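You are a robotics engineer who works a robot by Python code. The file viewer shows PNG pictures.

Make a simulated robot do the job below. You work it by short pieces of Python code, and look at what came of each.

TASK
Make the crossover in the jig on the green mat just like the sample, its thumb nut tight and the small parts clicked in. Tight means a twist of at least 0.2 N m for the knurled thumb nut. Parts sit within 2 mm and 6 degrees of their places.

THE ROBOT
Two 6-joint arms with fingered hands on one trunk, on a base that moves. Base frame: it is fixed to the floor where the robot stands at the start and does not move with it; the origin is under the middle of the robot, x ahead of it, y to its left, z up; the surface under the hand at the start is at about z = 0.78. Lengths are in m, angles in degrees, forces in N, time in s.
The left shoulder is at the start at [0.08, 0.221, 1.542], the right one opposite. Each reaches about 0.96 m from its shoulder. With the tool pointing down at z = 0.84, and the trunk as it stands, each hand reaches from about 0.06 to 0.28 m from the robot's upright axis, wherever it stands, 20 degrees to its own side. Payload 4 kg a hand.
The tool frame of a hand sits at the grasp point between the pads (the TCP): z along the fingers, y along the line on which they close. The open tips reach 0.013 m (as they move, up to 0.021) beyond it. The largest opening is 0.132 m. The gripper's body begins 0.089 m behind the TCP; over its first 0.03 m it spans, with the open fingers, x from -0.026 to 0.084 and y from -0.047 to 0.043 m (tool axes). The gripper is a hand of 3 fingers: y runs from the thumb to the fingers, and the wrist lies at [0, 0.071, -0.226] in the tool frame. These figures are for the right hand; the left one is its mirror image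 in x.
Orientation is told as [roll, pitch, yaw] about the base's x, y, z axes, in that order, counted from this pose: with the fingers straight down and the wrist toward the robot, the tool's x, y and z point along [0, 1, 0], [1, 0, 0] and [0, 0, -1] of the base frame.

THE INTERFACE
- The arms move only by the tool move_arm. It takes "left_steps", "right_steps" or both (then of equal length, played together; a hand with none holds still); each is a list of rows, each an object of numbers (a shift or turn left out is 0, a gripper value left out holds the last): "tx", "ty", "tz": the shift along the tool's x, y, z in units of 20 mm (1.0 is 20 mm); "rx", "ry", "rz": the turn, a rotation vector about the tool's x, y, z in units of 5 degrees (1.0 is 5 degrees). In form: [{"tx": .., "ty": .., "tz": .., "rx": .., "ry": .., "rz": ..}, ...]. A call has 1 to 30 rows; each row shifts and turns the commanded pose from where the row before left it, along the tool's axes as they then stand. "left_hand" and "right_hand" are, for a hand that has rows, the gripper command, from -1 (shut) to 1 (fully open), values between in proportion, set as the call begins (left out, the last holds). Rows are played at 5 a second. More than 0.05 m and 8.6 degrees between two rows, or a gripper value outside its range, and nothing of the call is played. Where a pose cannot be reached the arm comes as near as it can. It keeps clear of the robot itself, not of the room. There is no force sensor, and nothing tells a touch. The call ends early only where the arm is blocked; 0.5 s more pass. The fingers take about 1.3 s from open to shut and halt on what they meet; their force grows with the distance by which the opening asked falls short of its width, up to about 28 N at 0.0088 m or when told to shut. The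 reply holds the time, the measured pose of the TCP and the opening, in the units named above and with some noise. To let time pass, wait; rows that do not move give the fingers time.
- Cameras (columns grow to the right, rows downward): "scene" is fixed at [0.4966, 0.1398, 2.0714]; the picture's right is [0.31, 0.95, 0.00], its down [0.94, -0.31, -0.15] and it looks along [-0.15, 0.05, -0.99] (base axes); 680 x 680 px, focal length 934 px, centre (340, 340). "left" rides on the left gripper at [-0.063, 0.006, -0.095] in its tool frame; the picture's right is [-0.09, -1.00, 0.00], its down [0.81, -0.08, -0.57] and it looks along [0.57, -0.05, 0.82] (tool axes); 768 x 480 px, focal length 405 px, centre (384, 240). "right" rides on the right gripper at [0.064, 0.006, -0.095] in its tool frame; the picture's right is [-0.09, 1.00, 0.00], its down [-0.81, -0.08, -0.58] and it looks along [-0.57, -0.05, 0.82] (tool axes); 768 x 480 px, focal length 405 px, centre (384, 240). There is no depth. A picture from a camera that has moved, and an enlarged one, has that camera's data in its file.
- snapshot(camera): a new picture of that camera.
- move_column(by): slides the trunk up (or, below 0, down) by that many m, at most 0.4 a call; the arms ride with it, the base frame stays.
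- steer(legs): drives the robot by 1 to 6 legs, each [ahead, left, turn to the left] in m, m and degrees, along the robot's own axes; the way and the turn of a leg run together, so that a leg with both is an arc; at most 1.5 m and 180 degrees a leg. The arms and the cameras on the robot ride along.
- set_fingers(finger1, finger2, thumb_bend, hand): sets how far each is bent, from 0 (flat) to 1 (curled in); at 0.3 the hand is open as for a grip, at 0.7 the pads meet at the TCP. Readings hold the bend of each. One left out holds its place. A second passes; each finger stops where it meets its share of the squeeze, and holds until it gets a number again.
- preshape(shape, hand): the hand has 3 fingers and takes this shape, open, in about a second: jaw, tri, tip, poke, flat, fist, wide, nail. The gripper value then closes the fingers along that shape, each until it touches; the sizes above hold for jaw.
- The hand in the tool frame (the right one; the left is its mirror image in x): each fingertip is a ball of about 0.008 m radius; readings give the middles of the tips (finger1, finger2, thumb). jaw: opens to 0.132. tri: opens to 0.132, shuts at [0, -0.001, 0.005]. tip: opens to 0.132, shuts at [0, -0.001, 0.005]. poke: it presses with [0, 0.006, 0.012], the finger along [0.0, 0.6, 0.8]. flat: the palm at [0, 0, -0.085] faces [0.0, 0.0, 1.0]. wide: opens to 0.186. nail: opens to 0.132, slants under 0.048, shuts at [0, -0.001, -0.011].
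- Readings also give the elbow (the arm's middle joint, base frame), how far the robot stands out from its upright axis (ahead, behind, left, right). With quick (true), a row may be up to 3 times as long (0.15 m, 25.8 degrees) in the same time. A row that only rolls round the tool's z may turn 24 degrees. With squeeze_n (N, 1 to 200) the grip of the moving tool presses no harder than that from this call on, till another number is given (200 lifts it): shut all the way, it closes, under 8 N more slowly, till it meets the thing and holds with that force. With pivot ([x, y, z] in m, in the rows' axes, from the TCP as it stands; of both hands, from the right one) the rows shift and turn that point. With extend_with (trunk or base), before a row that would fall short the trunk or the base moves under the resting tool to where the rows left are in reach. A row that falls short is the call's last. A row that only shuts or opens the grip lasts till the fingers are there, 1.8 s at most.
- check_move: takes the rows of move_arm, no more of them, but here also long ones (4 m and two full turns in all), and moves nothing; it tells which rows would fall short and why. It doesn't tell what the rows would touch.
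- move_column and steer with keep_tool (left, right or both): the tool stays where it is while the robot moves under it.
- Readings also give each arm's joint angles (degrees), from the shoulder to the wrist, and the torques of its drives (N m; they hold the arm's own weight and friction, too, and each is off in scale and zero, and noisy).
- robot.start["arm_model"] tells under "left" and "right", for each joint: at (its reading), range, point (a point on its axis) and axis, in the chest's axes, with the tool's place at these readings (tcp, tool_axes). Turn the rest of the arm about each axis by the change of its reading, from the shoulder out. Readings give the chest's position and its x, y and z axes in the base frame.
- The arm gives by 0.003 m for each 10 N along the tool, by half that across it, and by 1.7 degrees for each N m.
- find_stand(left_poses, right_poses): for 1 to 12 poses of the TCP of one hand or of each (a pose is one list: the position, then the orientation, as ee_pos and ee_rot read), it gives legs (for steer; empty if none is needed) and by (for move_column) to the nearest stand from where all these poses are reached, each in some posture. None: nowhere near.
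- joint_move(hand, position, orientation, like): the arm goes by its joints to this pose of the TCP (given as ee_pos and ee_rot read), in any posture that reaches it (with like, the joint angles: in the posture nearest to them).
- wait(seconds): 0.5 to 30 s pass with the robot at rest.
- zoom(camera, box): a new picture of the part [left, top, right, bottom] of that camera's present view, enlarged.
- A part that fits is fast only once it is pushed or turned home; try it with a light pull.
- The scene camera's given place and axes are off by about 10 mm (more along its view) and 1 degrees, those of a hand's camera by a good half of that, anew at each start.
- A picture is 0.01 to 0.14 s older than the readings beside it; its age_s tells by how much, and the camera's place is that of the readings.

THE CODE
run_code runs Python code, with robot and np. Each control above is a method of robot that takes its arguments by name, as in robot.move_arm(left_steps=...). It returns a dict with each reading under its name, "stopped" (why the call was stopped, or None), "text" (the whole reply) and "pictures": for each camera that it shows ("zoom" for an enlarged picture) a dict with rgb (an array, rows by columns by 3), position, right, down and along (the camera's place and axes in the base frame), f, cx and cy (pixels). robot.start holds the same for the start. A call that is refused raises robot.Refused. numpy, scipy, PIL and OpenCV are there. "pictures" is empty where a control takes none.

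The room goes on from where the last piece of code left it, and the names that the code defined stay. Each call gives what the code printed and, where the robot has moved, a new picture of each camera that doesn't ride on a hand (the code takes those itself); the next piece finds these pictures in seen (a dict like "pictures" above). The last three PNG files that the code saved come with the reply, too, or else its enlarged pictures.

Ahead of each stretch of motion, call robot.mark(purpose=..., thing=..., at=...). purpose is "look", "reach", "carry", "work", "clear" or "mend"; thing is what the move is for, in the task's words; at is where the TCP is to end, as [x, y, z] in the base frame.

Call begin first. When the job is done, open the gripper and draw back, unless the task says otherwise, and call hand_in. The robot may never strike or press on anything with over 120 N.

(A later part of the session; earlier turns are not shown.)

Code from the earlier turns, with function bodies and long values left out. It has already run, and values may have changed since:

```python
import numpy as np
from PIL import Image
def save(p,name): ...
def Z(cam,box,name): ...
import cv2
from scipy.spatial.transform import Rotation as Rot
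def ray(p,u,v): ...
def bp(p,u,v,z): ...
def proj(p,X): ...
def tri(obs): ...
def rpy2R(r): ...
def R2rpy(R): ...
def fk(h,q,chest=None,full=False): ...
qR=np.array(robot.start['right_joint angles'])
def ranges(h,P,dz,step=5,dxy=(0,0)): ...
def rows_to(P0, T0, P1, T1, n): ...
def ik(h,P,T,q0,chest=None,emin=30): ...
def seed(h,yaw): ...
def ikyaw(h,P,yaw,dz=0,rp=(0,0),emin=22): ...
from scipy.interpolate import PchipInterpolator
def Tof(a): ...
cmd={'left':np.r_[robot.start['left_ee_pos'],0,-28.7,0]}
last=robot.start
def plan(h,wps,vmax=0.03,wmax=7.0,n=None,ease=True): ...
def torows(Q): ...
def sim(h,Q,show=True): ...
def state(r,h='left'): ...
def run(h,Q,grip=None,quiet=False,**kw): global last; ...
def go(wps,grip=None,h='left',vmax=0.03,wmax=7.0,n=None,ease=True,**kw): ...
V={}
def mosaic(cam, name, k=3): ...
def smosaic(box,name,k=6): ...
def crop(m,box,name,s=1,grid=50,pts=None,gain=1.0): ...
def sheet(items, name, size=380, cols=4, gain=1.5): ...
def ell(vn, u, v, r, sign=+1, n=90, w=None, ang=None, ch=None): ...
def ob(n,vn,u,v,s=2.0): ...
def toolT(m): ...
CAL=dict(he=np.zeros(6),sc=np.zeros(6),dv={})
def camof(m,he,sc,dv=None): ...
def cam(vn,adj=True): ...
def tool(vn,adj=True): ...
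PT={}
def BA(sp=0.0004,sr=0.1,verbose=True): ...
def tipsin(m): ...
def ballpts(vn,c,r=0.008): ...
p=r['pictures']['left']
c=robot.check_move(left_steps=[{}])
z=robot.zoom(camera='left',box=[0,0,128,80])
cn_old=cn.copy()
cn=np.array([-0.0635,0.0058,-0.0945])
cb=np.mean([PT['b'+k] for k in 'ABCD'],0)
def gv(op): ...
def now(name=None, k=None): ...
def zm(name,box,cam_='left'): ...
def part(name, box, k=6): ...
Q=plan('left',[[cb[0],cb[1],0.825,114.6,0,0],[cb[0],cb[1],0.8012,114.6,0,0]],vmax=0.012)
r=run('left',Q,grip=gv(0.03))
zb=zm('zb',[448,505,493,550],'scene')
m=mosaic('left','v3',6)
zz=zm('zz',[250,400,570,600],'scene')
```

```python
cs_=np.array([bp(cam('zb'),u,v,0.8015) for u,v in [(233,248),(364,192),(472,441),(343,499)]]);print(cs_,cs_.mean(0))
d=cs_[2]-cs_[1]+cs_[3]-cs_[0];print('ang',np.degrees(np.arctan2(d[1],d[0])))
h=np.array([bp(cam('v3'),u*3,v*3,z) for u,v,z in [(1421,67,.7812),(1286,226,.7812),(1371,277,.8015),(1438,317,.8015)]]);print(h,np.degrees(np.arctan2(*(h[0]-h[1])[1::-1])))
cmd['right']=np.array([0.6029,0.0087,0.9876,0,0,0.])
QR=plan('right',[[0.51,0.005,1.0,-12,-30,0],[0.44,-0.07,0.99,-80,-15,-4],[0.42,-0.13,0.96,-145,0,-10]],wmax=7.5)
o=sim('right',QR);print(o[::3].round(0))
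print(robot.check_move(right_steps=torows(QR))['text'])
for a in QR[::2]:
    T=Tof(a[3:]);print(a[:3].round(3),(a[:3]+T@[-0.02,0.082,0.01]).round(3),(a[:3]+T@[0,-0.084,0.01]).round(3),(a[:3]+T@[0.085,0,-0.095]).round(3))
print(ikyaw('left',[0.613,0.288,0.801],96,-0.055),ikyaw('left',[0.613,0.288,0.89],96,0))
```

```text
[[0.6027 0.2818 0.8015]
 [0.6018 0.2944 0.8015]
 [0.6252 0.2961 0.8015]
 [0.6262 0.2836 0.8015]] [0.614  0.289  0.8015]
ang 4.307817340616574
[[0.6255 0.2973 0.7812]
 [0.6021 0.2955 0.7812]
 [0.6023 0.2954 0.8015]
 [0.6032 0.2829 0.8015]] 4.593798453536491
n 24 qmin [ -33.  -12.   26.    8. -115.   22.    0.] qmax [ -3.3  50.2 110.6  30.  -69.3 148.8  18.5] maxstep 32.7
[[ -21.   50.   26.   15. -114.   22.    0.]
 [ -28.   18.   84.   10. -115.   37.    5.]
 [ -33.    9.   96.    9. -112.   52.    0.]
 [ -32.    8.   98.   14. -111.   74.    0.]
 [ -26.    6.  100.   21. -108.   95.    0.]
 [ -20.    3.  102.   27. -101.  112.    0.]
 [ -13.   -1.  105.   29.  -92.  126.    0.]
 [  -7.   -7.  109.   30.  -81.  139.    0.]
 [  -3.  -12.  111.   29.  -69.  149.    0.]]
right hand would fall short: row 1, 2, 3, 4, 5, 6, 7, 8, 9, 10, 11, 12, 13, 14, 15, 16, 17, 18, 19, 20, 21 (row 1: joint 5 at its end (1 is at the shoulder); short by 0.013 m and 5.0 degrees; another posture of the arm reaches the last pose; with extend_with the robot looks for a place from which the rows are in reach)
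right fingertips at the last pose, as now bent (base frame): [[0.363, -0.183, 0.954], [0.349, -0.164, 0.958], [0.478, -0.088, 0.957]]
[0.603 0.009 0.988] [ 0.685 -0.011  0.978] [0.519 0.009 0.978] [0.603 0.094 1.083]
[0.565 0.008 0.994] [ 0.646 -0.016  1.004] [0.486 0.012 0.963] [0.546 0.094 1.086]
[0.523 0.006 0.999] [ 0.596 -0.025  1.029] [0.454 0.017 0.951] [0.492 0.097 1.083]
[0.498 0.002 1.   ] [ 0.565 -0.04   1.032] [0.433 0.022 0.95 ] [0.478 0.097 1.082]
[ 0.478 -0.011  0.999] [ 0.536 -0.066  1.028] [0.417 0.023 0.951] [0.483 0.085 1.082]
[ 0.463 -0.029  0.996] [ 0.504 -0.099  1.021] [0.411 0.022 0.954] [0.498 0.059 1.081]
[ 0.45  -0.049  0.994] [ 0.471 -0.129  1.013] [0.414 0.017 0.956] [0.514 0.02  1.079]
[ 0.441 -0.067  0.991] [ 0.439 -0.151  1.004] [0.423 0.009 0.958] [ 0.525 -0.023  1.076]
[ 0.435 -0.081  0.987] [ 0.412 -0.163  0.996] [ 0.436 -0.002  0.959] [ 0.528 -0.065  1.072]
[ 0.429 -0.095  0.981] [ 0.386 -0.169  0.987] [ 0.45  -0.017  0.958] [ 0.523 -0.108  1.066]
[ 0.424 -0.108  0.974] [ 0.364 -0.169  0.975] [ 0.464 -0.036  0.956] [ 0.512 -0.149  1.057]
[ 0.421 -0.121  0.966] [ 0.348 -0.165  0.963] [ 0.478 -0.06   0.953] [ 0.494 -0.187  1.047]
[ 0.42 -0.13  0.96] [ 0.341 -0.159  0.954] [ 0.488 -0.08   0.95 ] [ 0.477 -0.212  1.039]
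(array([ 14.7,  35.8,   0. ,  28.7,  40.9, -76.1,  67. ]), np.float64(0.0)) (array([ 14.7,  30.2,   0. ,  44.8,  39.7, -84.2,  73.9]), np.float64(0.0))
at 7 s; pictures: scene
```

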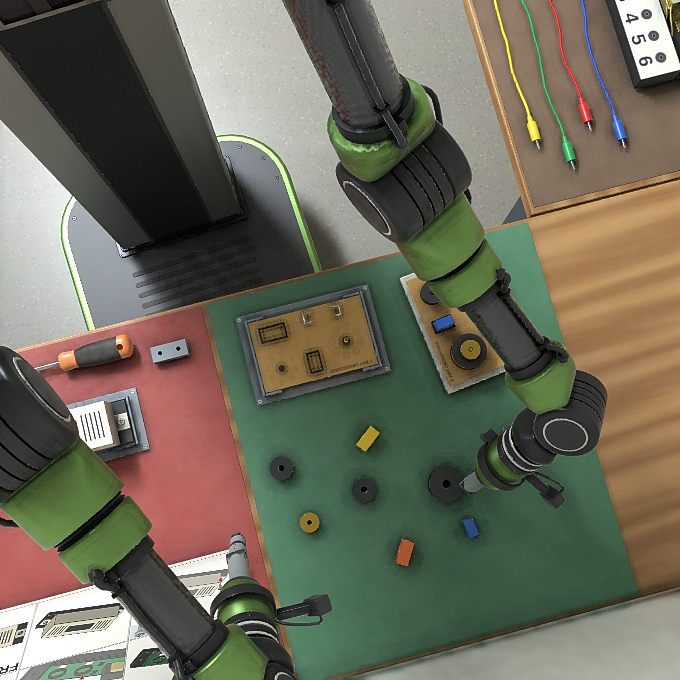

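```python
def pose6(P,T,ref):
    M=rpy2R([0,0,0]).T@T   # = Rz(-yaw) Rx Ry in tool axes
    e=Rot.from_matrix(M).as_euler('ZXY',degrees=True);yaw=-e[0];yaw+=360*round((ref-yaw)/360)
    return np.r_[P,yaw,e[1],e[2]]
def jplan(h,qs,end,n,ch=None):
    ch=np.array(last['chest position']) if ch is None else ch
    q0,e=ik(h,cmd[h][:3],Tof(cmd[h][3:]),last[h+'_joint angles'],ch,16)
    q1,e1=ik(h,np.array(end[:3]),Tof(end[3:]),qs[-1],ch,16)
    W=np.array([q0]+list(qs[:-1])+[q1]);s=np.r_[0,np.cumsum(np.linalg.norm(np.diff(W,axis=0),axis=1))];f=PchipInterpolator(s,W,axis=0)
    D=[cmd[h].copy()]
    for u in np.linspace(0,s[-1],200)[1:]: D.append(pose6(*fk(h,f(u),ch),D[-1][3]))
    D=np.array(D);D[-1]=end
    c=np.r_[0,np.cumsum([max(np.linalg.norm(b[:3]-a[:3])/0.03,np.degrees(Rot.from_matrix(Tof(a[3:]).T@Tof(b[3:])).magnitude())/7) for a,b in zip(D[:-1],D[1:])])]
    n=n or int(np.ceil(c[-1]))+1;w=np.ones(n);w[0]=w[-1]=.5;u=np.cumsum(w)/w.sum()*c[-1]
    return [cmd[h].copy()]+[np.array([np.interp(x,c,D[:,k]) for k in range(6)]) for x in u]
QR=jplan('right',[np.array([-25,22,0,76,14,-106,42.]),np.array([-3,-12,0,111,29,-69,149.])],np.array([0.42,-0.13,0.96,-145,0,-10]),None)
o=sim('right',QR);print(robot.check_move(right_steps=torows(QR))['text'])
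for a in QR[::2]:
    T=Tof(a[3:]);print(a.round(3),(a[:3]+T@[-0.02,0.082,0.01]).round(3),(a[:3]+T@[0,-0.084,0.01]).round(3),(a[:3]+T@[0.085,0,-0.095]).round(3))
rr=mosaic('right','r0',3)
for u,v in [(307,109),(400,188),(500,265),(628,362)]:
    o_,d_=ray(right0,u,v);print((o_+d_*(-0.02-o_[1])/d_[1]).round(3))
zz=zm('zz',[130,500,310,680],'scene');save(zz,'c.png')
```

```text
n 26 qmin [ -25.  -12.   26.   14. -114.   22.    0.] qmax [ -3.3  50.2 110.6  28.8 -69.3 148.8   0. ] maxstep 12.2
every row is in reach
right fingertips at the last pose, as now bent (base frame): [[0.363, -0.183, 0.954], [0.349, -0.163, 0.958], [0.478, -0.088, 0.957]]
[0.603 0.009 0.988 0.    0.    0.   ] [ 0.685 -0.011  0.978] [0.519 0.009 0.978] [0.603 0.094 1.083]
[ 0.61   0.027  0.981 -1.555 -9.834  1.345] [0.692 0.005 0.984] [0.529 0.029 0.956] [0.596 0.11  1.076]
[  0.604   0.026   0.987  -9.277 -20.858   4.045] [ 0.68  -0.006  1.006] [0.53  0.039 0.948] [0.581 0.109 1.081]
[  0.578   0.001   0.983 -22.176 -26.257   6.555] [ 0.644 -0.046  1.008] [0.513 0.029 0.937] [0.564 0.086 1.076]
[  0.555  -0.03    0.978 -36.565 -27.522   9.309] [ 0.608 -0.091  1.004] [0.5   0.013 0.931] [0.556 0.055 1.073]
[  0.535  -0.058   0.976 -50.956 -26.489  11.958] [ 0.572 -0.131  1.   ] [ 0.492 -0.002  0.93 ] [0.553 0.02  1.075]
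[  0.515  -0.082   0.974 -64.754 -23.807  13.646] [ 0.534 -0.162  0.994] [ 0.486 -0.015  0.931] [ 0.55  -0.015  1.077]
[  0.496  -0.101   0.972 -77.777 -20.054  13.965] [ 0.497 -0.185  0.986] [ 0.482 -0.027  0.934] [ 0.546 -0.051  1.078]
[  0.477  -0.116   0.969 -90.108 -15.755  12.802] [ 0.46  -0.199  0.978] [ 0.48  -0.038  0.937] [ 0.539 -0.086  1.077]
[   0.46    -0.126    0.966 -101.949  -11.362   10.2  ] [ 0.425 -0.203  0.97 ] [ 0.478 -0.048  0.94 ] [ 0.53  -0.119  1.073]
[   0.445   -0.131    0.964 -113.518   -7.264    6.272] [ 0.395 -0.2    0.962] [ 0.479 -0.057  0.943] [ 0.518 -0.149  1.067]
[   0.433   -0.133    0.962 -124.983   -3.789    1.171] [ 0.369 -0.189  0.957] [ 0.481 -0.065  0.946] [ 0.504 -0.175  1.058]
[   0.424   -0.132    0.96  -136.429   -1.213   -4.919] [ 0.35  -0.174  0.954] [ 0.484 -0.074  0.949] [ 0.489 -0.198  1.048]
[   0.42   -0.13    0.96 -145.      0.    -10.  ] [ 0.341 -0.159  0.954] [ 0.488 -0.08   0.95 ] [ 0.477 -0.212  1.039]
[ 0.54  -0.02   0.766]
[ 0.608 -0.02   0.908]
[ 0.641 -0.02   0.971]
[ 0.664 -0.02   1.014]
at 7 s; pictures: scene, c.png
```

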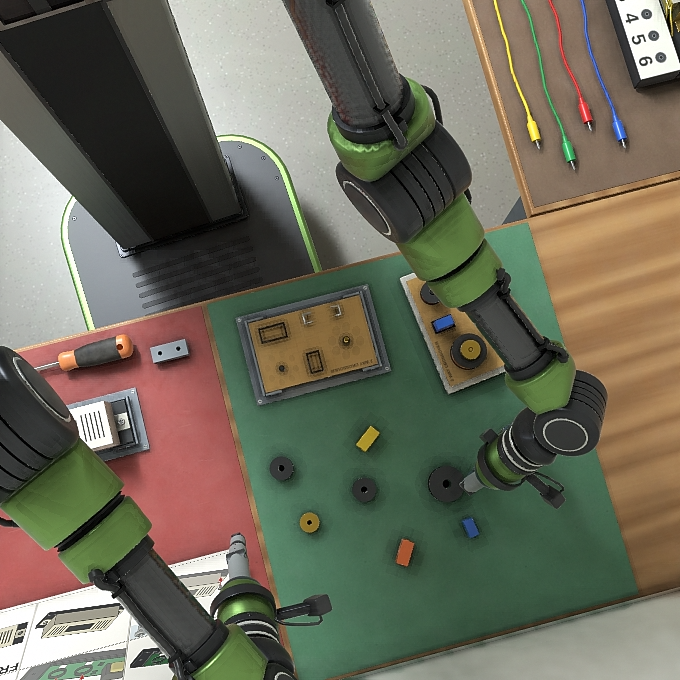

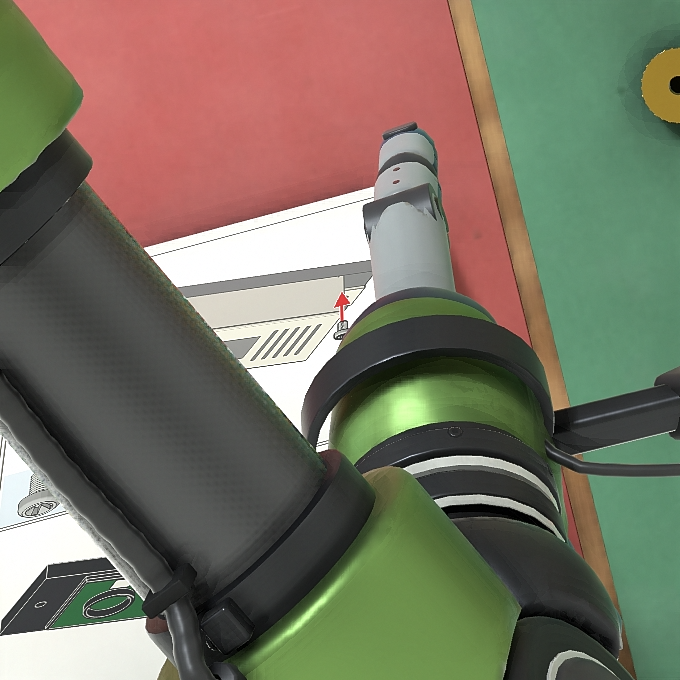

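```python
ch=np.array(last['chest position'])
qa,e1=ik('right',np.array([0.59,0.025,0.985]),Tof([0,-20,0]),qR,ch,16)
qb,e2=ik('right',np.array([0.51,0.015,0.98]),Tof([-12,-32,0]),qa,ch,16);print(qa,e1,qb,e2)
QR=jplan('right',[qa,qb,np.array([-3,-12,0,111,29,-69,149.])],np.array([0.42,-0.13,0.96,-145,0,-10]),None)
o=sim('right',QR)
for a in QR[:14]:
    T=Tof(a[3:]);print(a.round(3),(a[:3]+T@[-0.02,0.082,0.01]).round(3),(a[:3]+T@[0,-0.084,0.01]).round(3))
cb=np.array([0.6142,0.2896,0.8015])
QL=plan('left',[[0.545,0.345,0.845,112,0,0],[cb[0],cb[1],0.89,94.5,0,0]],n=12);sim('left',QL)
QL=QL+[QL[-1]]*(len(QR)-len(QL))
print(robot.check_move(right_steps=torows(QR),left_steps=torows(QL))['text'])
```

```text
[ -26.2228   28.3036    0.       66.3957    9.478  -112.6803   28.499 ] 6.941071841552609e-11 [ -33.7694   10.0356    0.       91.0774    6.0576 -106.7931   47.2323] 1.7769190653416104e-11
n 27 qmin [ -34.  -12.   26.    6. -114.   22.    0.] qmax [ -3.3  50.2 110.6  28.8 -69.3 148.8   0. ] maxstep 14.5
[0.603 0.009 0.988 0.    0.    0.   ] [ 0.685 -0.011  0.978] [0.519 0.009 0.978]
[ 0.61   0.012  0.987  0.462 -3.424  0.385] [ 0.693 -0.007  0.981] [0.527 0.012 0.972]
[  0.614   0.019   0.986   0.849 -10.361   0.575] [0.697 0.001 0.991] [0.533 0.018 0.961]
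[  0.601   0.024   0.986   0.423 -17.285   0.227] [0.683 0.005 1.   ] [0.524 0.024 0.951]
[  0.573   0.027   0.984  -0.865 -23.052  -0.398] [0.652 0.005 1.007] [0.499 0.028 0.942]
[  0.543   0.028   0.982  -3.66  -27.525  -0.781] [0.619 0.003 1.012] [0.473 0.032 0.935]
[  0.516   0.021   0.981  -9.308 -31.223  -0.317] [ 0.587 -0.011  1.015] [0.45  0.031 0.929]
[  0.503   0.005   0.978 -16.518 -32.811   0.613] [ 0.569 -0.035  1.014] [0.44  0.023 0.924]
[  0.492  -0.011   0.974 -24.076 -33.63    1.972] [ 0.552 -0.06   1.011] [0.433 0.015 0.919]
[  0.482  -0.027   0.971 -31.797 -33.85    3.588] [ 0.535 -0.082  1.007] [0.428 0.008 0.916]
[  0.472  -0.041   0.968 -39.532 -33.51    5.261] [ 0.518 -0.104  1.004] [0.423 0.001 0.913]
[  0.463  -0.055   0.965 -47.169 -32.668   6.829] [ 0.501 -0.123  0.999] [ 0.42  -0.006  0.912]
[  0.455  -0.067   0.963 -54.624 -31.389   8.17 ] [ 0.484 -0.14   0.995] [ 0.417 -0.012  0.91 ]
[  0.447  -0.078   0.96  -61.853 -29.747   9.205] [ 0.467 -0.155  0.989] [ 0.416 -0.017  0.91 ]
n 12 qmin [ 15.  19.  43.  39. -86.  73.   0.] qmax [ 24.   30.8  56.9  43.  -70.4  79.1   0. ] maxstep 4.7
every row is in reach
left fingertips at the last pose, as now bent (base frame): [[0.623, 0.311, 0.884], [0.6, 0.309, 0.884], [0.615, 0.264, 0.885]]
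right fingertips at the last pose, as now bent (base frame): [[0.363, -0.183, 0.954], [0.349, -0.164, 0.958], [0.478, -0.088, 0.957]]
at 7 s; pictures: scene
```

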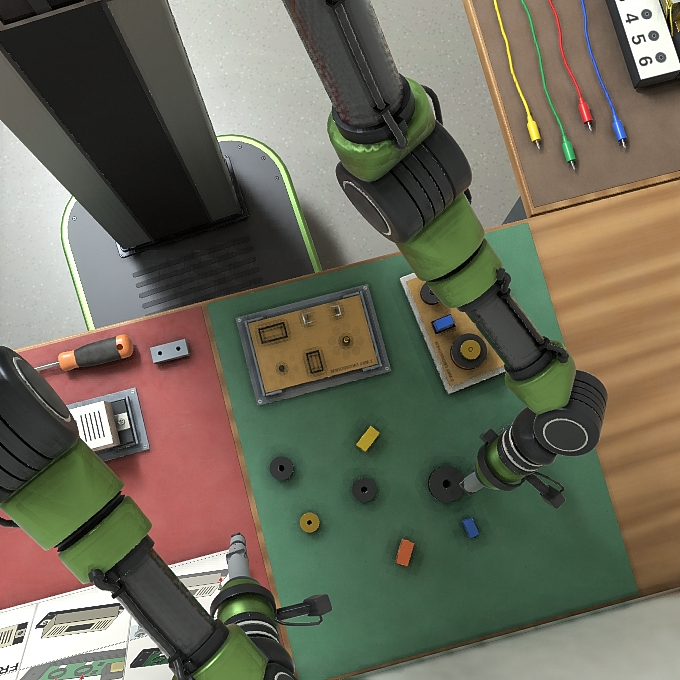

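```python
QL=plan('left',[[0.541,0.346,0.845,112,0,0],[cb[0],cb[1],0.895,94.5,0,0]],n=len(QR)-1)
robot.mark(purpose='mend',thing='blue capacitor',at=[0.614,0.290,0.801])
r=robot.move_arm(left_steps=torows(QL),right_steps=torows(QR),left_hand=gv(0.036));last=r;cmd['left']=QL[-1].copy();cmd['right']=QR[-1].copy()
state(r);state(r,'right')
def column(by,**kw):
    global last
    r=robot.move_column(by=by,**kw);last=r
    for h in cmd:
        if kw.get('keep_tool') not in (h,'both'): cmd[h][2]+=by
    state(r);print(r['trunk travel left (down, up)']);return r
if not r['stopped']:
    r=column(-0.06)
    m=mosaic('left','v4',6);now()
    crop(m,[1536,500,3072,1940],'a.png',0.8,100,gain=1.4)
    rr=mosaic('right','r1',3);Image.fromarray(rr['rgb']).resize((1536,960),Image.LANCZOS).save('b.png')
```

```text
t 13.9 stop None pos [0.6152 0.2898 0.8951] rot [0.1, 0.1, 94.7] err mm [1.  0.2 0.1] deg [-0.11  0.09  0.2 ]
  open 0.0355 tips [[-0.0125, 0.0266, 0.0054], [0.012, 0.0263, 0.0046], [0.0004, -0.0266, 0.0037]] bend [0.59, 0.59, 0.59]
  q [14.7, 30.0, 0.0, 46.9, 39.4, -86.5, 74.1] tau [0.57, 17.71, -0.19, 5.24, 0.43, -0.33, -0.19] chest [0.0025, 0.0006, 1.5432] R [0.4166, -0.1309, 0.9601]
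t 13.9 stop None pos [ 0.4166 -0.1309  0.9601] rot [-9.8, 0.1, -144.8] err mm [-3.4 -0.9  0.1] deg [-0.11 -0.2   0.2 ]
  open 0.1321 tips [[0.0118, 0.0736, 0.0041], [-0.0122, 0.0741, 0.0049], [0.0002, -0.0748, 0.0038]] bend [0.3, 0.3, 0.3]
  q [-3.3, -12.6, 0.0, 111.7, 28.8, -69.4, 148.5] tau [-0.43, 2.32, 0.46, 4.95, 0.21, 0.17, -0.2] chest [0.0025, 0.0006, 1.5432] R [0.4166, -0.1309, 0.9601]
t 15.3 stop None pos [0.6129 0.2888 0.8354] rot [0.4, 0.1, 94.8] err mm [-1.3 -0.8  0.4] deg [-0.13  0.39  0.3 ]
  open 0.0355 tips [[-0.0125, 0.0266, 0.0054], [0.012, 0.0263, 0.0046], [0.0004, -0.0266, 0.0037]] bend [0.59, 0.59, 0.59]
  q [14.7, 29.9, 0.0, 47.2, 39.3, -86.6, 74.3] tau [0.27, 18.49, -0.21, 4.91, 0.42, -0.22, -0.25] chest [0.0042, 0.0004, 1.4812] R [0.4163, -0.1335, 0.9015]
[-0.735, 0.105]
true [0.6123 0.2904 0.8349] err mm [-1.87  0.75 -0.13] deg [-0.13  0.23  0.24]
at 15 s; pictures: scene, a.png, b.png
```

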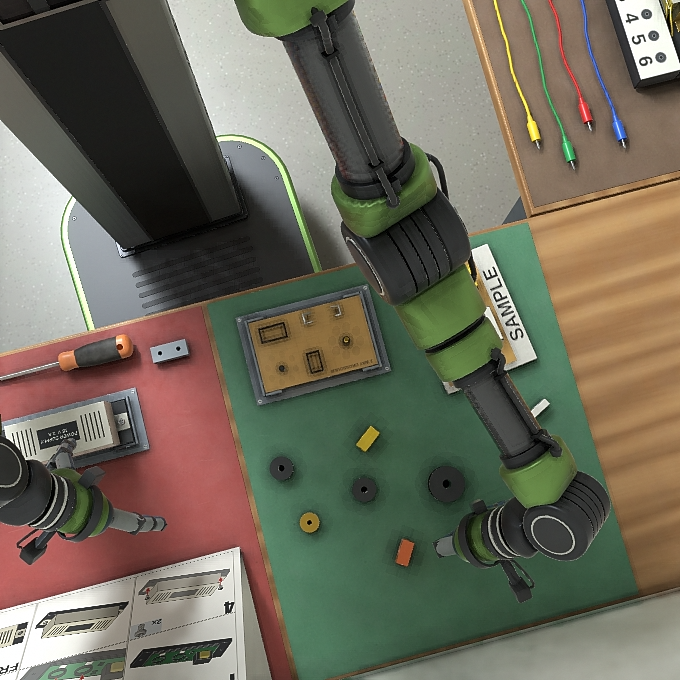

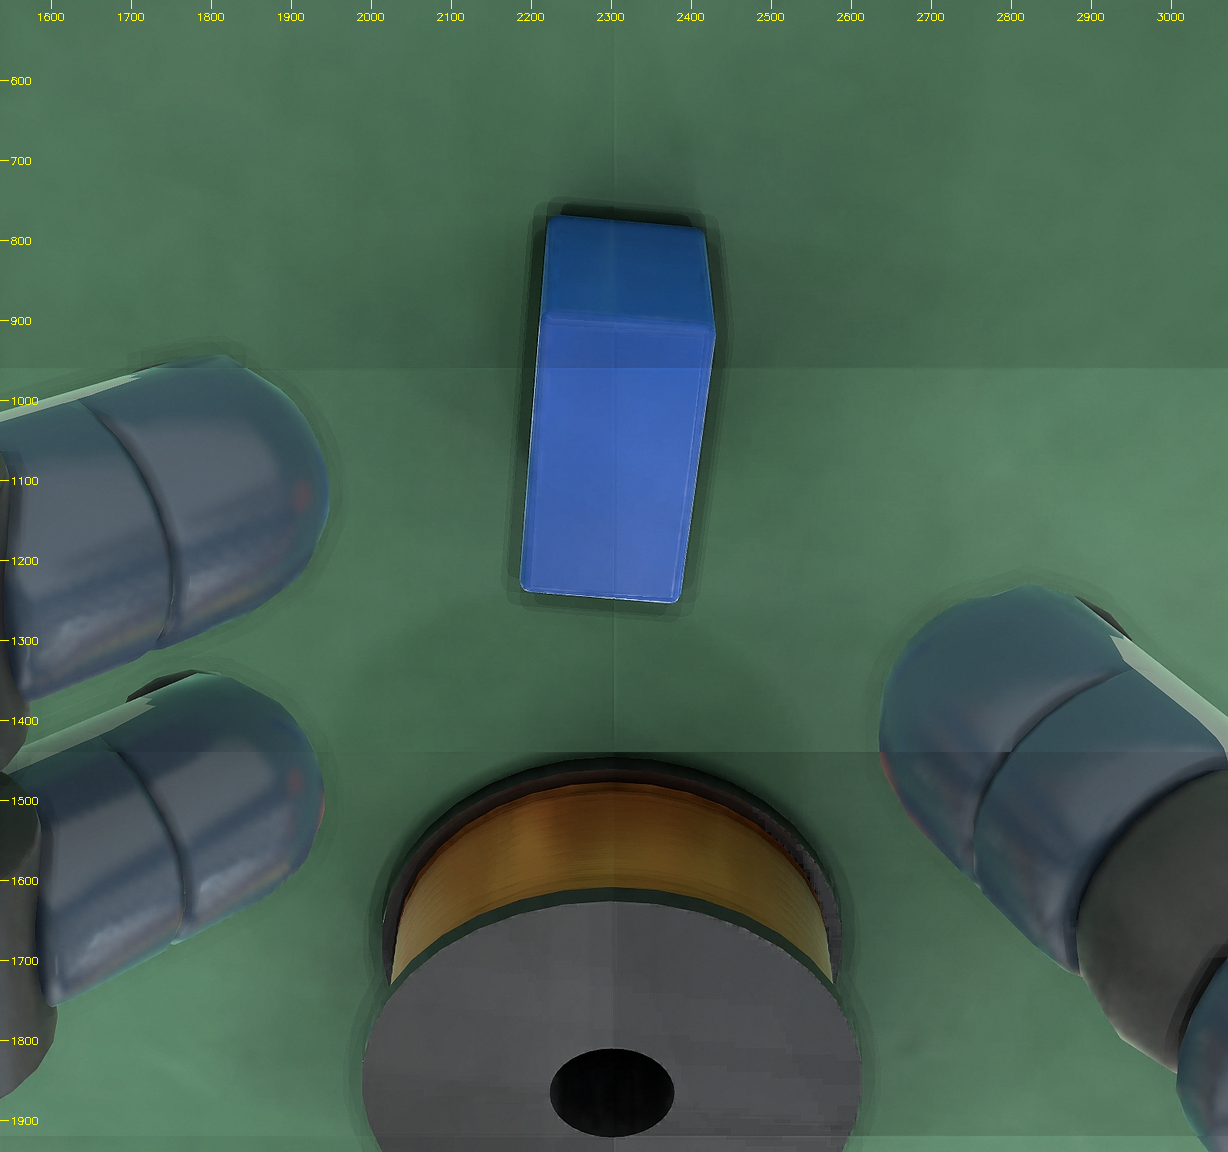

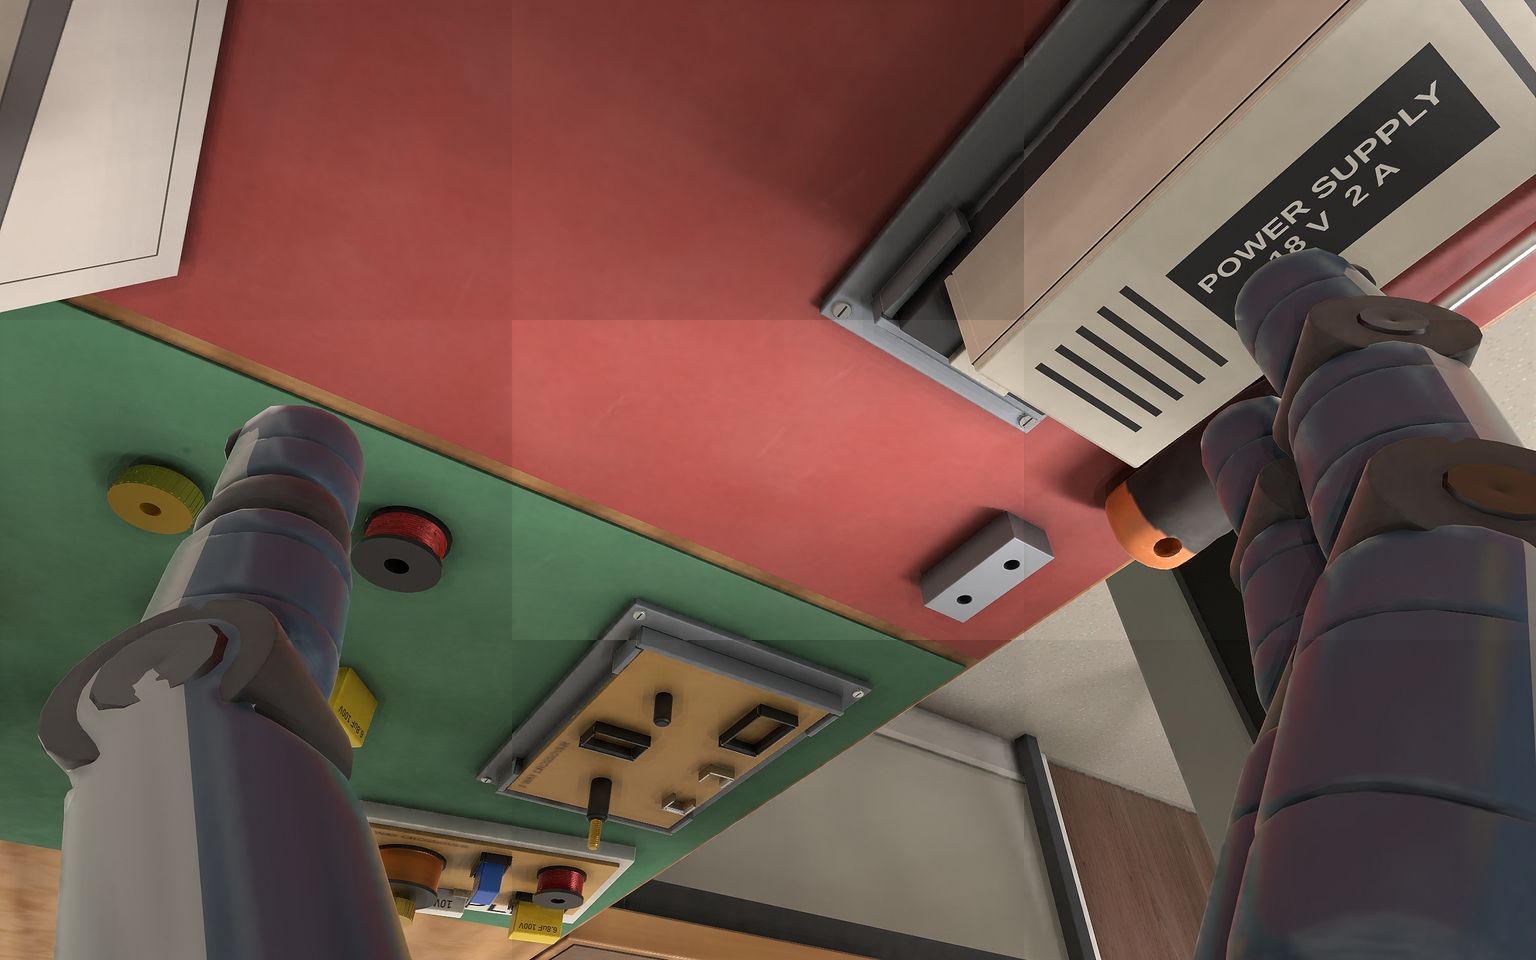

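```python
e=ell('v4',2301,1866,(78,55,0));print(e[:4]);ob('large','v4',*e[0],1.0)
e=ell('v3',1403.5*3,827*3,(65,32,-12));print(e[:4]);ob('purple','v3',*e[0],1.0)
for n,(u,v) in dict(D=(540,315),A=(716,329),B=(680,604),C=(519,591),D0=(548,214),A0=(706,228)).items(): ob('n'+n,'v4',1536+u/.8,500+v/.8,3)
for n,(u,v) in dict(B=(233,248),C=(364,192),D=(472,441),A=(343,499)).items(): ob('n'+n,'zb',u,v,3)
ob('nD0','v3',1421*3,66*3,5);ob('nC','v3',1371*3,277*3,6);ob('nB','v3',1438*3,317*3,5)
ob('rH','v3',16*3,382*3,4);ob('rG','v3',41*3,434*3,4);ob('rE0','v3',381*3,372*3,5)
ob('sp0','v3',644*3,764*3,4);ob('sb1','v3',602*3,820*3,3)
BA()
Image.fromarray(V['v4']['rgb']).resize((1536,960),Image.LANCZOS).save('b.png')
```

```text
(array([2301.6182, 1866.1465]), array([110.8, 155.8]), 0.1, 90)
(array([4212.23  , 2481.3325]), array([ 58.6, 133.1]), 0.1, 90)
cost 37.0 dof 97 he [-5.25  0.34 -5.23] [ 0.03  0.05 -0.36] sd [1.41 1.55 3.33] [0.16 0.14 0.38]
scene [2.4 4.2 0.1] [-0.12 -0.24 -0.14]
  v0 [-0.2   0.09  0.07] [0.07 0.06 0.03]
  v1 [ 0.44  0.08 -0.2 ] [-0.01 -0.11 -0.02]
  v2 [ 0.01  0.45 -0.17] [-0.02 -0.05  0.02]
  v3 [-0.34 -0.29  0.06] [ 0.05  0.06 -0.01]
  v4 [ 0.11 -0.33  0.25] [-0.02  0.03  0.  ]
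large [0.5489 0.2779 0.8022] v0:[-0.1 -0.4] v1:[-0.1 -0.3] v2:[-0.3 -0. ] s2:[0.2 0.1] v4:[0.1 0.4]
purple [0.5212 0.17   0.7964] v0:[0.  0.2] v1:[-0.   0.4] v2:[0.3 0.2] s2:[-0.4  0.4] v3:[ 0.1 -0.4]
bA [0.5505 0.3464 0.8009] v0:[ 1.  -0.7] v1:[-2.  -1.7] v2:[-0.1  2.3]
bB [0.5291 0.3365 0.8016] v0:[-1.6 -0.1] v1:[ 1.4 -0.5] v2:[-2.   1.3]
bC [0.5237 0.348  0.8009] v0:[ 0.9 -0.2] v1:[-1.   0.3] v2:[ 1.1 -0.6]
bD [0.5452 0.358  0.8008] v0:[1.  0.1] v1:[-1.  -0.8] v2:[0.4 0.5]
bA0 [0.5506 0.3464 0.7814] v0:[-0.9  0.7] v1:[ 1.1 -0.8] v2:[-1.1  0.8]
bB0 [0.5288 0.337  0.78  ] v0:[-0.1 -0.5] v1:[-0.2  0.4]
rE [0.5101 0.4046 0.7945] v0:[2.2 0.7] v1:[-1.6  0.7] v2:[-0.7 -2.4] za:[-2.5  1.5]
rF [0.5014 0.4011 0.794 ] v0:[-0.5  1.3] v1:[ 0.1 -1.1] za:[-0.9 -0.6]
rG [0.4827 0.4445 0.7945] v0:[-1.1 -0.7] v1:[-0.2 -0.5] v2:[-1.4  1.8] za:[ 1.2 -0.6] v3:[1.8 0.5]
rH [0.4916 0.448  0.7949] v0:[1.2 0.8] v1:[0.5 2.7] v2:[ 0.4 -0.8] za:[1.  1.7] v3:[ 0.7 -1.3]
rE0 [0.5102 0.4046 0.7813] v0:[-1.1  0.2] v1:[ 1.3 -0. ] v2:[-0.6  1.1] v3:[-0.2 -1.3]
rF0 [0.501  0.4016 0.7805] v0:[0.  0.7] v1:[ 0.3 -0.5]
snut [0.3894 0.3648 0.8286] v1:[0.2 0.1] v2:[-0.2 -0.1] s3:[-0.1  0.1]
scoil [0.2957 0.3452 0.8095] v1:[ 0.2 -0.7] v2:[-0.5  0.4] s3:[-0.1  0.1]
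sb1 [0.4259 0.3271 0.7929] v1:[-0.1  0.2] v2:[ 0.7 -1.2] s3:[-0.2 -0.3] v3:[-2.8  4.4]
sb2 [0.2677 0.3176 0.7932] v1:[0.2 0.2] v2:[-0.  -0.2] s3:[0.1 0. ]
sbl1 [0.3483 0.3344 0.8142] v1:[ 1.6 -0.5] v2:[0.3 0.2] s3:[ 1.9 -0.4]
sbl2 [0.3354 0.3338 0.8138] v1:[-0.3 -0.4] v2:[0.8 0.3] s3:[ 0.5 -0.5]
sbl3 [0.3344 0.3573 0.814 ] v1:[-0.6 -0.3] v2:[-0.8  0.2] s3:[-1.3  0.4]
sbl4 [0.3471 0.3579 0.8145] v1:[-0.8  1.7] v2:[ 0.5 -1.1] s3:[-0.4  0.1]
sp0 [0.4344 0.3217 0.7807] v1:[ 0.2 -0.7] v2:[-0.1  0.1] v3:[-1.   0.9]
scPP [0.3741 0.2533 0.7856] v2:[ 0.3 -0.1] s1:[ 0.1 -0.2]
nD [0.6249 0.297  0.8014] v4:[ 1.7 -0.2] zb:[ 2.2 -1.6]
nA [0.6261 0.2843 0.8013] v4:[ 0.2 -0. ] zb:[ 0.2 -0.2]
nB [0.6026 0.2823 0.8009] v4:[-1.5 -0.9] zb:[-1.4  0. ] v3:[0.9 1.4]
nC [0.6016 0.295  0.8012] v4:[ 0.2 -0.6] zb:[ 0.6 -0.2] v3:[0.  1.9]
nD0 [0.6249 0.297  0.7806] v4:[-0.4 -0.8] v3:[0.3 1.6]
at 15 s; pictures: b.png
```

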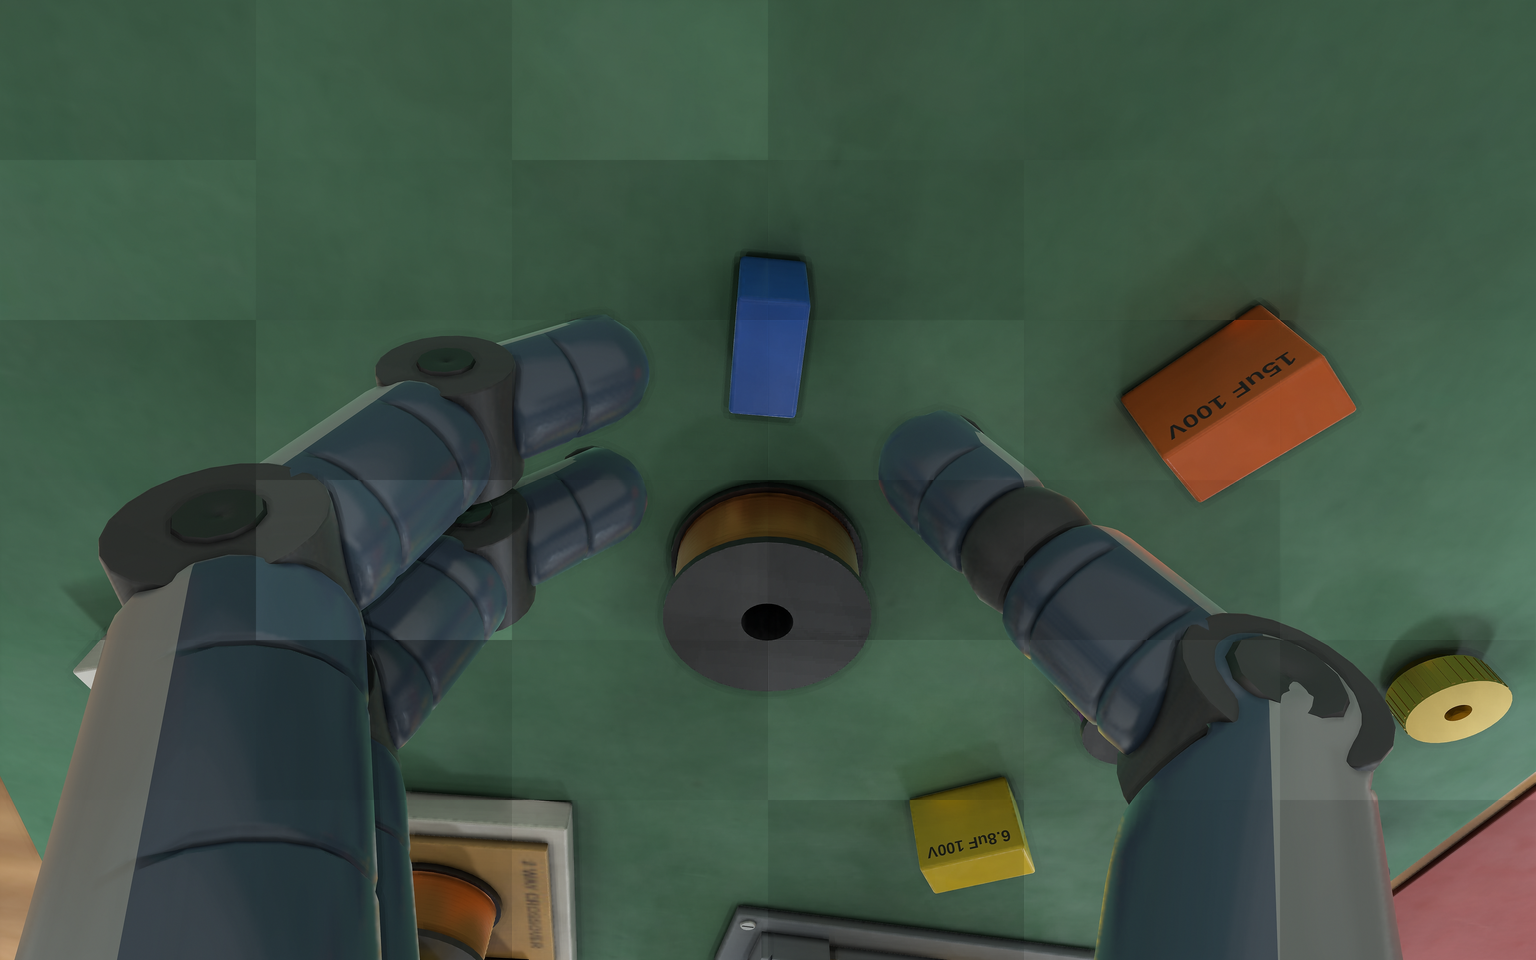

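```python
def to_true(target,vn=None):
    # command that brings the true tool pose to target, given the offset seen in view vn
    P,T=tool(vn);a=pose6(P,T,V[vn]['cmd'][3]);return np.array(target,float)-(a-V[vn]['cmd'])
robot.mark(purpose='reach',thing='blue capacitor',at=[0.614,0.290,0.801])
tg=to_true([0.6138,0.2897,0.8008,94.9,0,0],'v4');print(tg)
r=go([np.r_[tg[:2],0.822,tg[3:]],tg],vmax=0.009,grip=gv(0.028))
m=part('v5',[256,120,512,360]);crop(m,[1536,720,3072,2160],'a.png',0.7,100,gain=1.4,pts=[proj(cam('v5'),PT['n'+k]) for k in ['A','B','C','D','D0']])
```

```text
[ 0.6156  0.2893  0.8007 94.6591 -0.1276 -0.2678]
t 16.8 stop None pos [0.6157 0.2888 0.801 ] rot [-0.2, -0.1, 94.8] err mm [ 0.1 -0.5  0.3] deg [-0.03  0.07  0.14]
  open 0.0272 tips [[-0.0127, 0.0222, 0.0057], [0.0123, 0.0214, 0.0062], [0.0009, -0.0233, 0.0033]] bend [0.62, 0.62, 0.61]
  q [14.6, 34.4, 0.0, 33.2, 40.1, -78.6, 67.8] tau [0.36, 19.26, -0.31, 4.5, 0.49, -0.28, -0.23] chest [0.0044, 0.0005, 1.4812] R [0.4164, -0.1334, 0.9011]
v5 true [0.6154 0.2898 0.8007] err mm [-0.17  0.58  0.01] deg [ 0.08 -0.08  0.27]
at 17 s; pictures: scene, a.png
```

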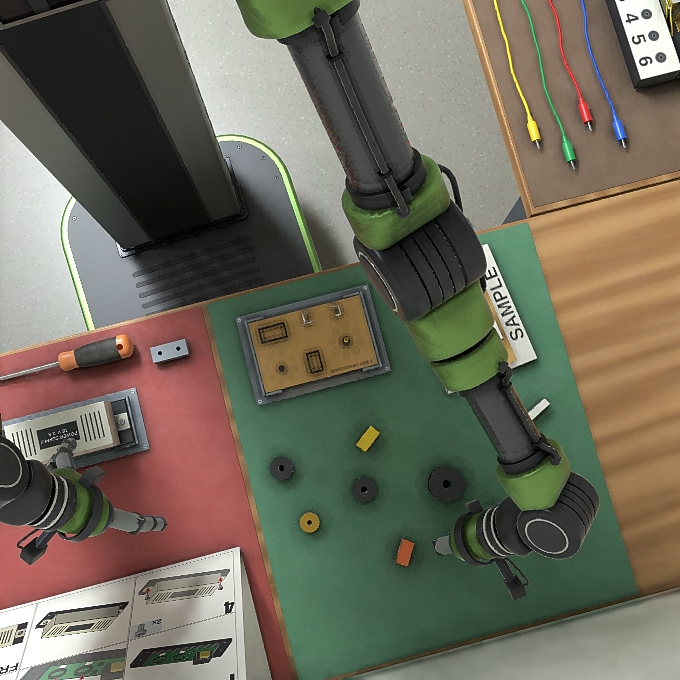

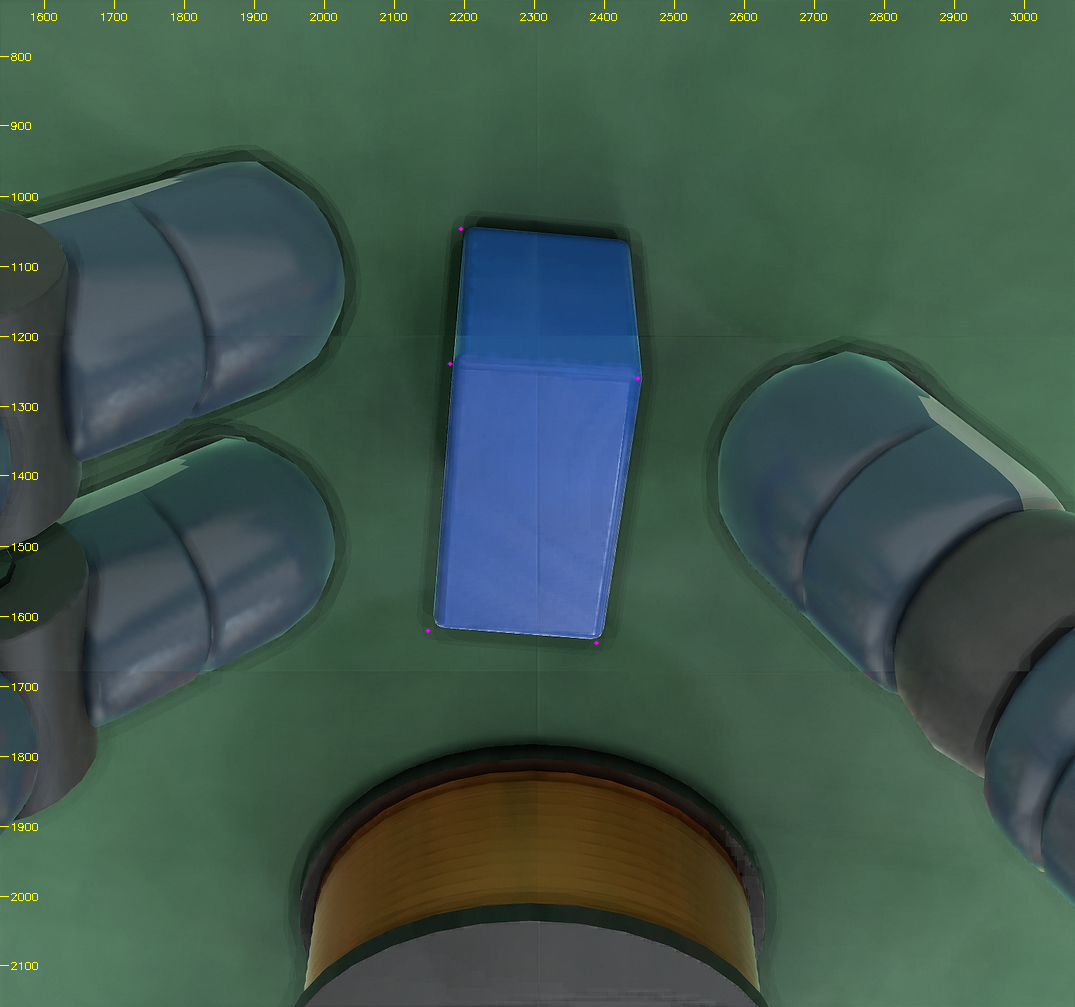

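```python
r=go([[0.6142,0.2890,0.8007,94.7,0,0]],n=1,quiet=True)
def hold(n=1,grip=None,**kw): return run('left',[cmd['left'].copy()]*(n+1),grip,**kw)
r=hold(1,-1,squeeze_n=20)
m=part('v6',[256,120,512,360]);crop(m,[1536,720,3072,2160],'a.png',0.7,100,gain=1.4,pts=[proj(cam('v6'),PT['n'+k]) for k in ['A','B','C','D','D0']])
```

```text
t 19.3 stop None pos [0.6143 0.2876 0.8001] rot [0.1, 0.3, 94.7] err mm [ 0.1 -1.4 -0.6] deg [-0.31  0.08 -0.  ]
  open 0.009 tips [[-0.0119, 0.0118, 0.0049], [0.0122, 0.0117, 0.0049], [-0.0005, -0.0127, 0.0033]] bend [0.68, 0.68, 0.67]
  q [14.7, 34.4, 0.0, 32.8, 40.5, -78.9, 67.6] tau [0.52, 18.73, -0.28, 4.55, 0.37, -0.36, -0.17] chest [0.0045, 0.0005, 1.4812] R [0.4166, -0.1334, 0.9011]
v6 true [0.6143 0.2898 0.7994] err mm [ 0.13  0.8  -1.33] deg [-0.25 -0.07  0.1 ]
at 19 s; pictures: scene, a.png
```

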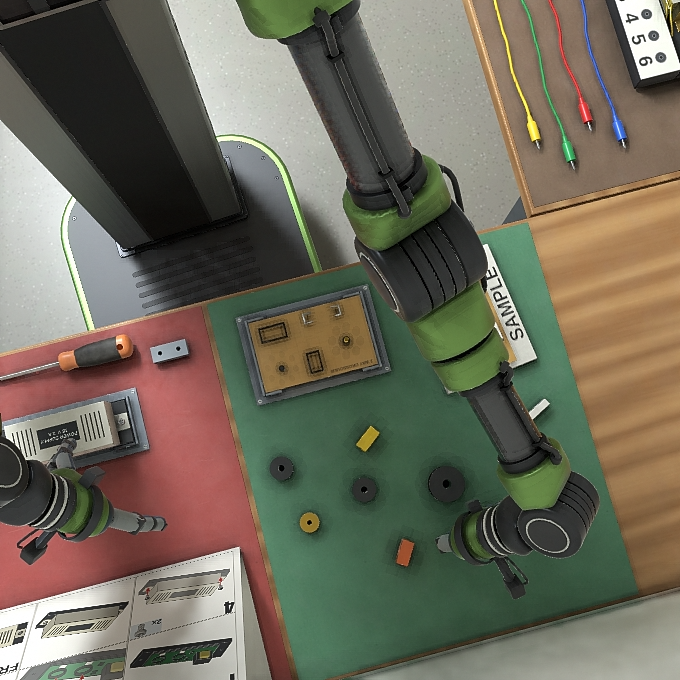

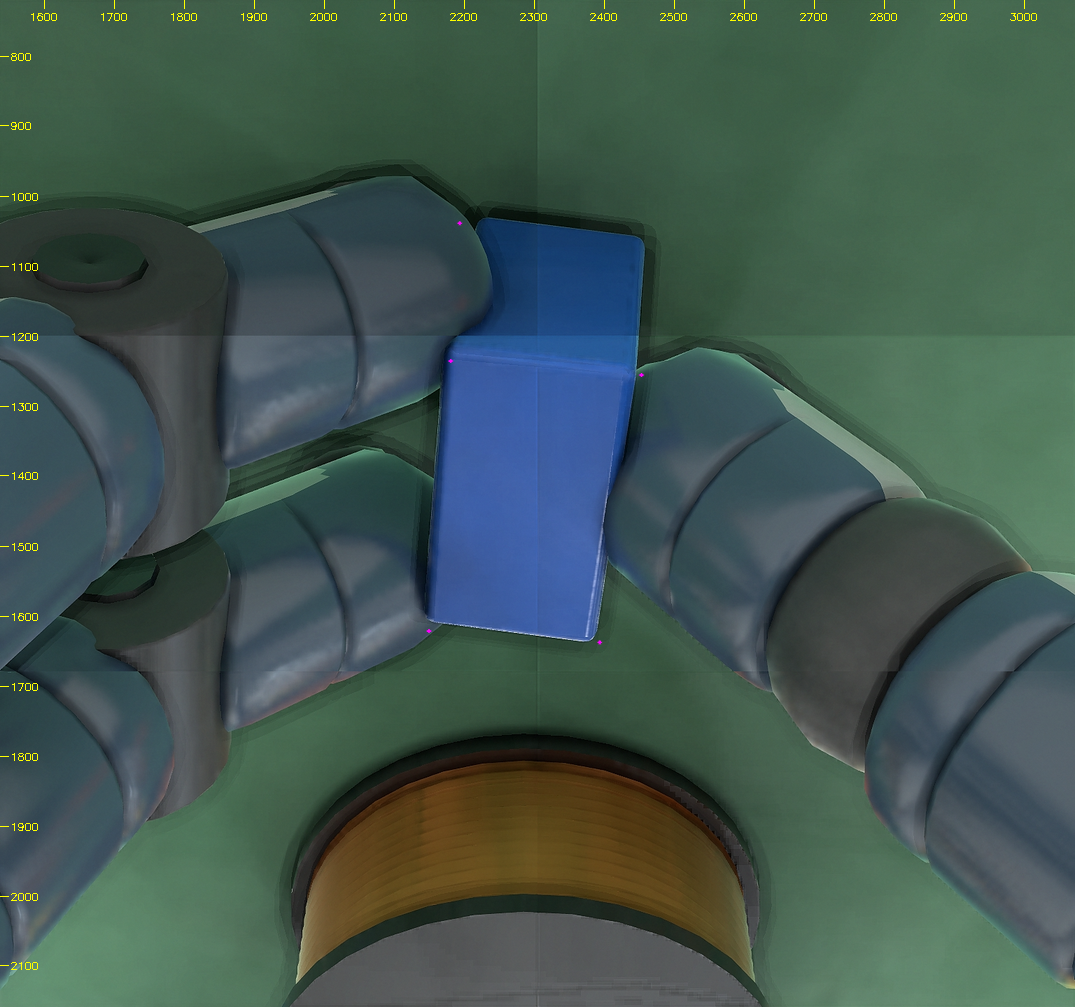

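```python
def rpart(name,box,k=6):
    w,hh=768//k,480//k
    p=robot.snapshot(camera='right')['pictures']['right'];big=cv2.resize(np.asarray(p['rgb']),(768*k,480*k),interpolation=cv2.INTER_CUBIC)
    for y in range(box[1],box[3],hh):
        for x in range(box[0],box[2],w):
            x=min(x,768-w);y=min(y,480-hh)
            z=robot.zoom(camera='right',box=[x,y,x+w,y+hh])['pictures']['zoom'];big[y*k:y*k+480,x*k:x*k+768]=z['rgb']
    m=dict(p);m.update(rgb=big,f=z['f'],cx=384.*k,cy=240.*k,cam='right');V[name]=m;return m
m=rpart('r2',[20,220,480,480])
def cropf(m,box,name,s=1,gain=1.0,pts=None):
    # turned upside down, so that up is up
    crop(m,box,name,s,0,pts,gain);Image.open(name).rotate(180).save(name)
crop(m,[1400,1750,2650,2600],'a.png',1.2,100,gain=1.6)
s4=smosaic([230,275,456,614],'s4')
crop(s4,[30,50,1000,800],'b.png',1.5,100,gain=1.2)
```

```text
at 19 s; pictures: a.png, b.png
```

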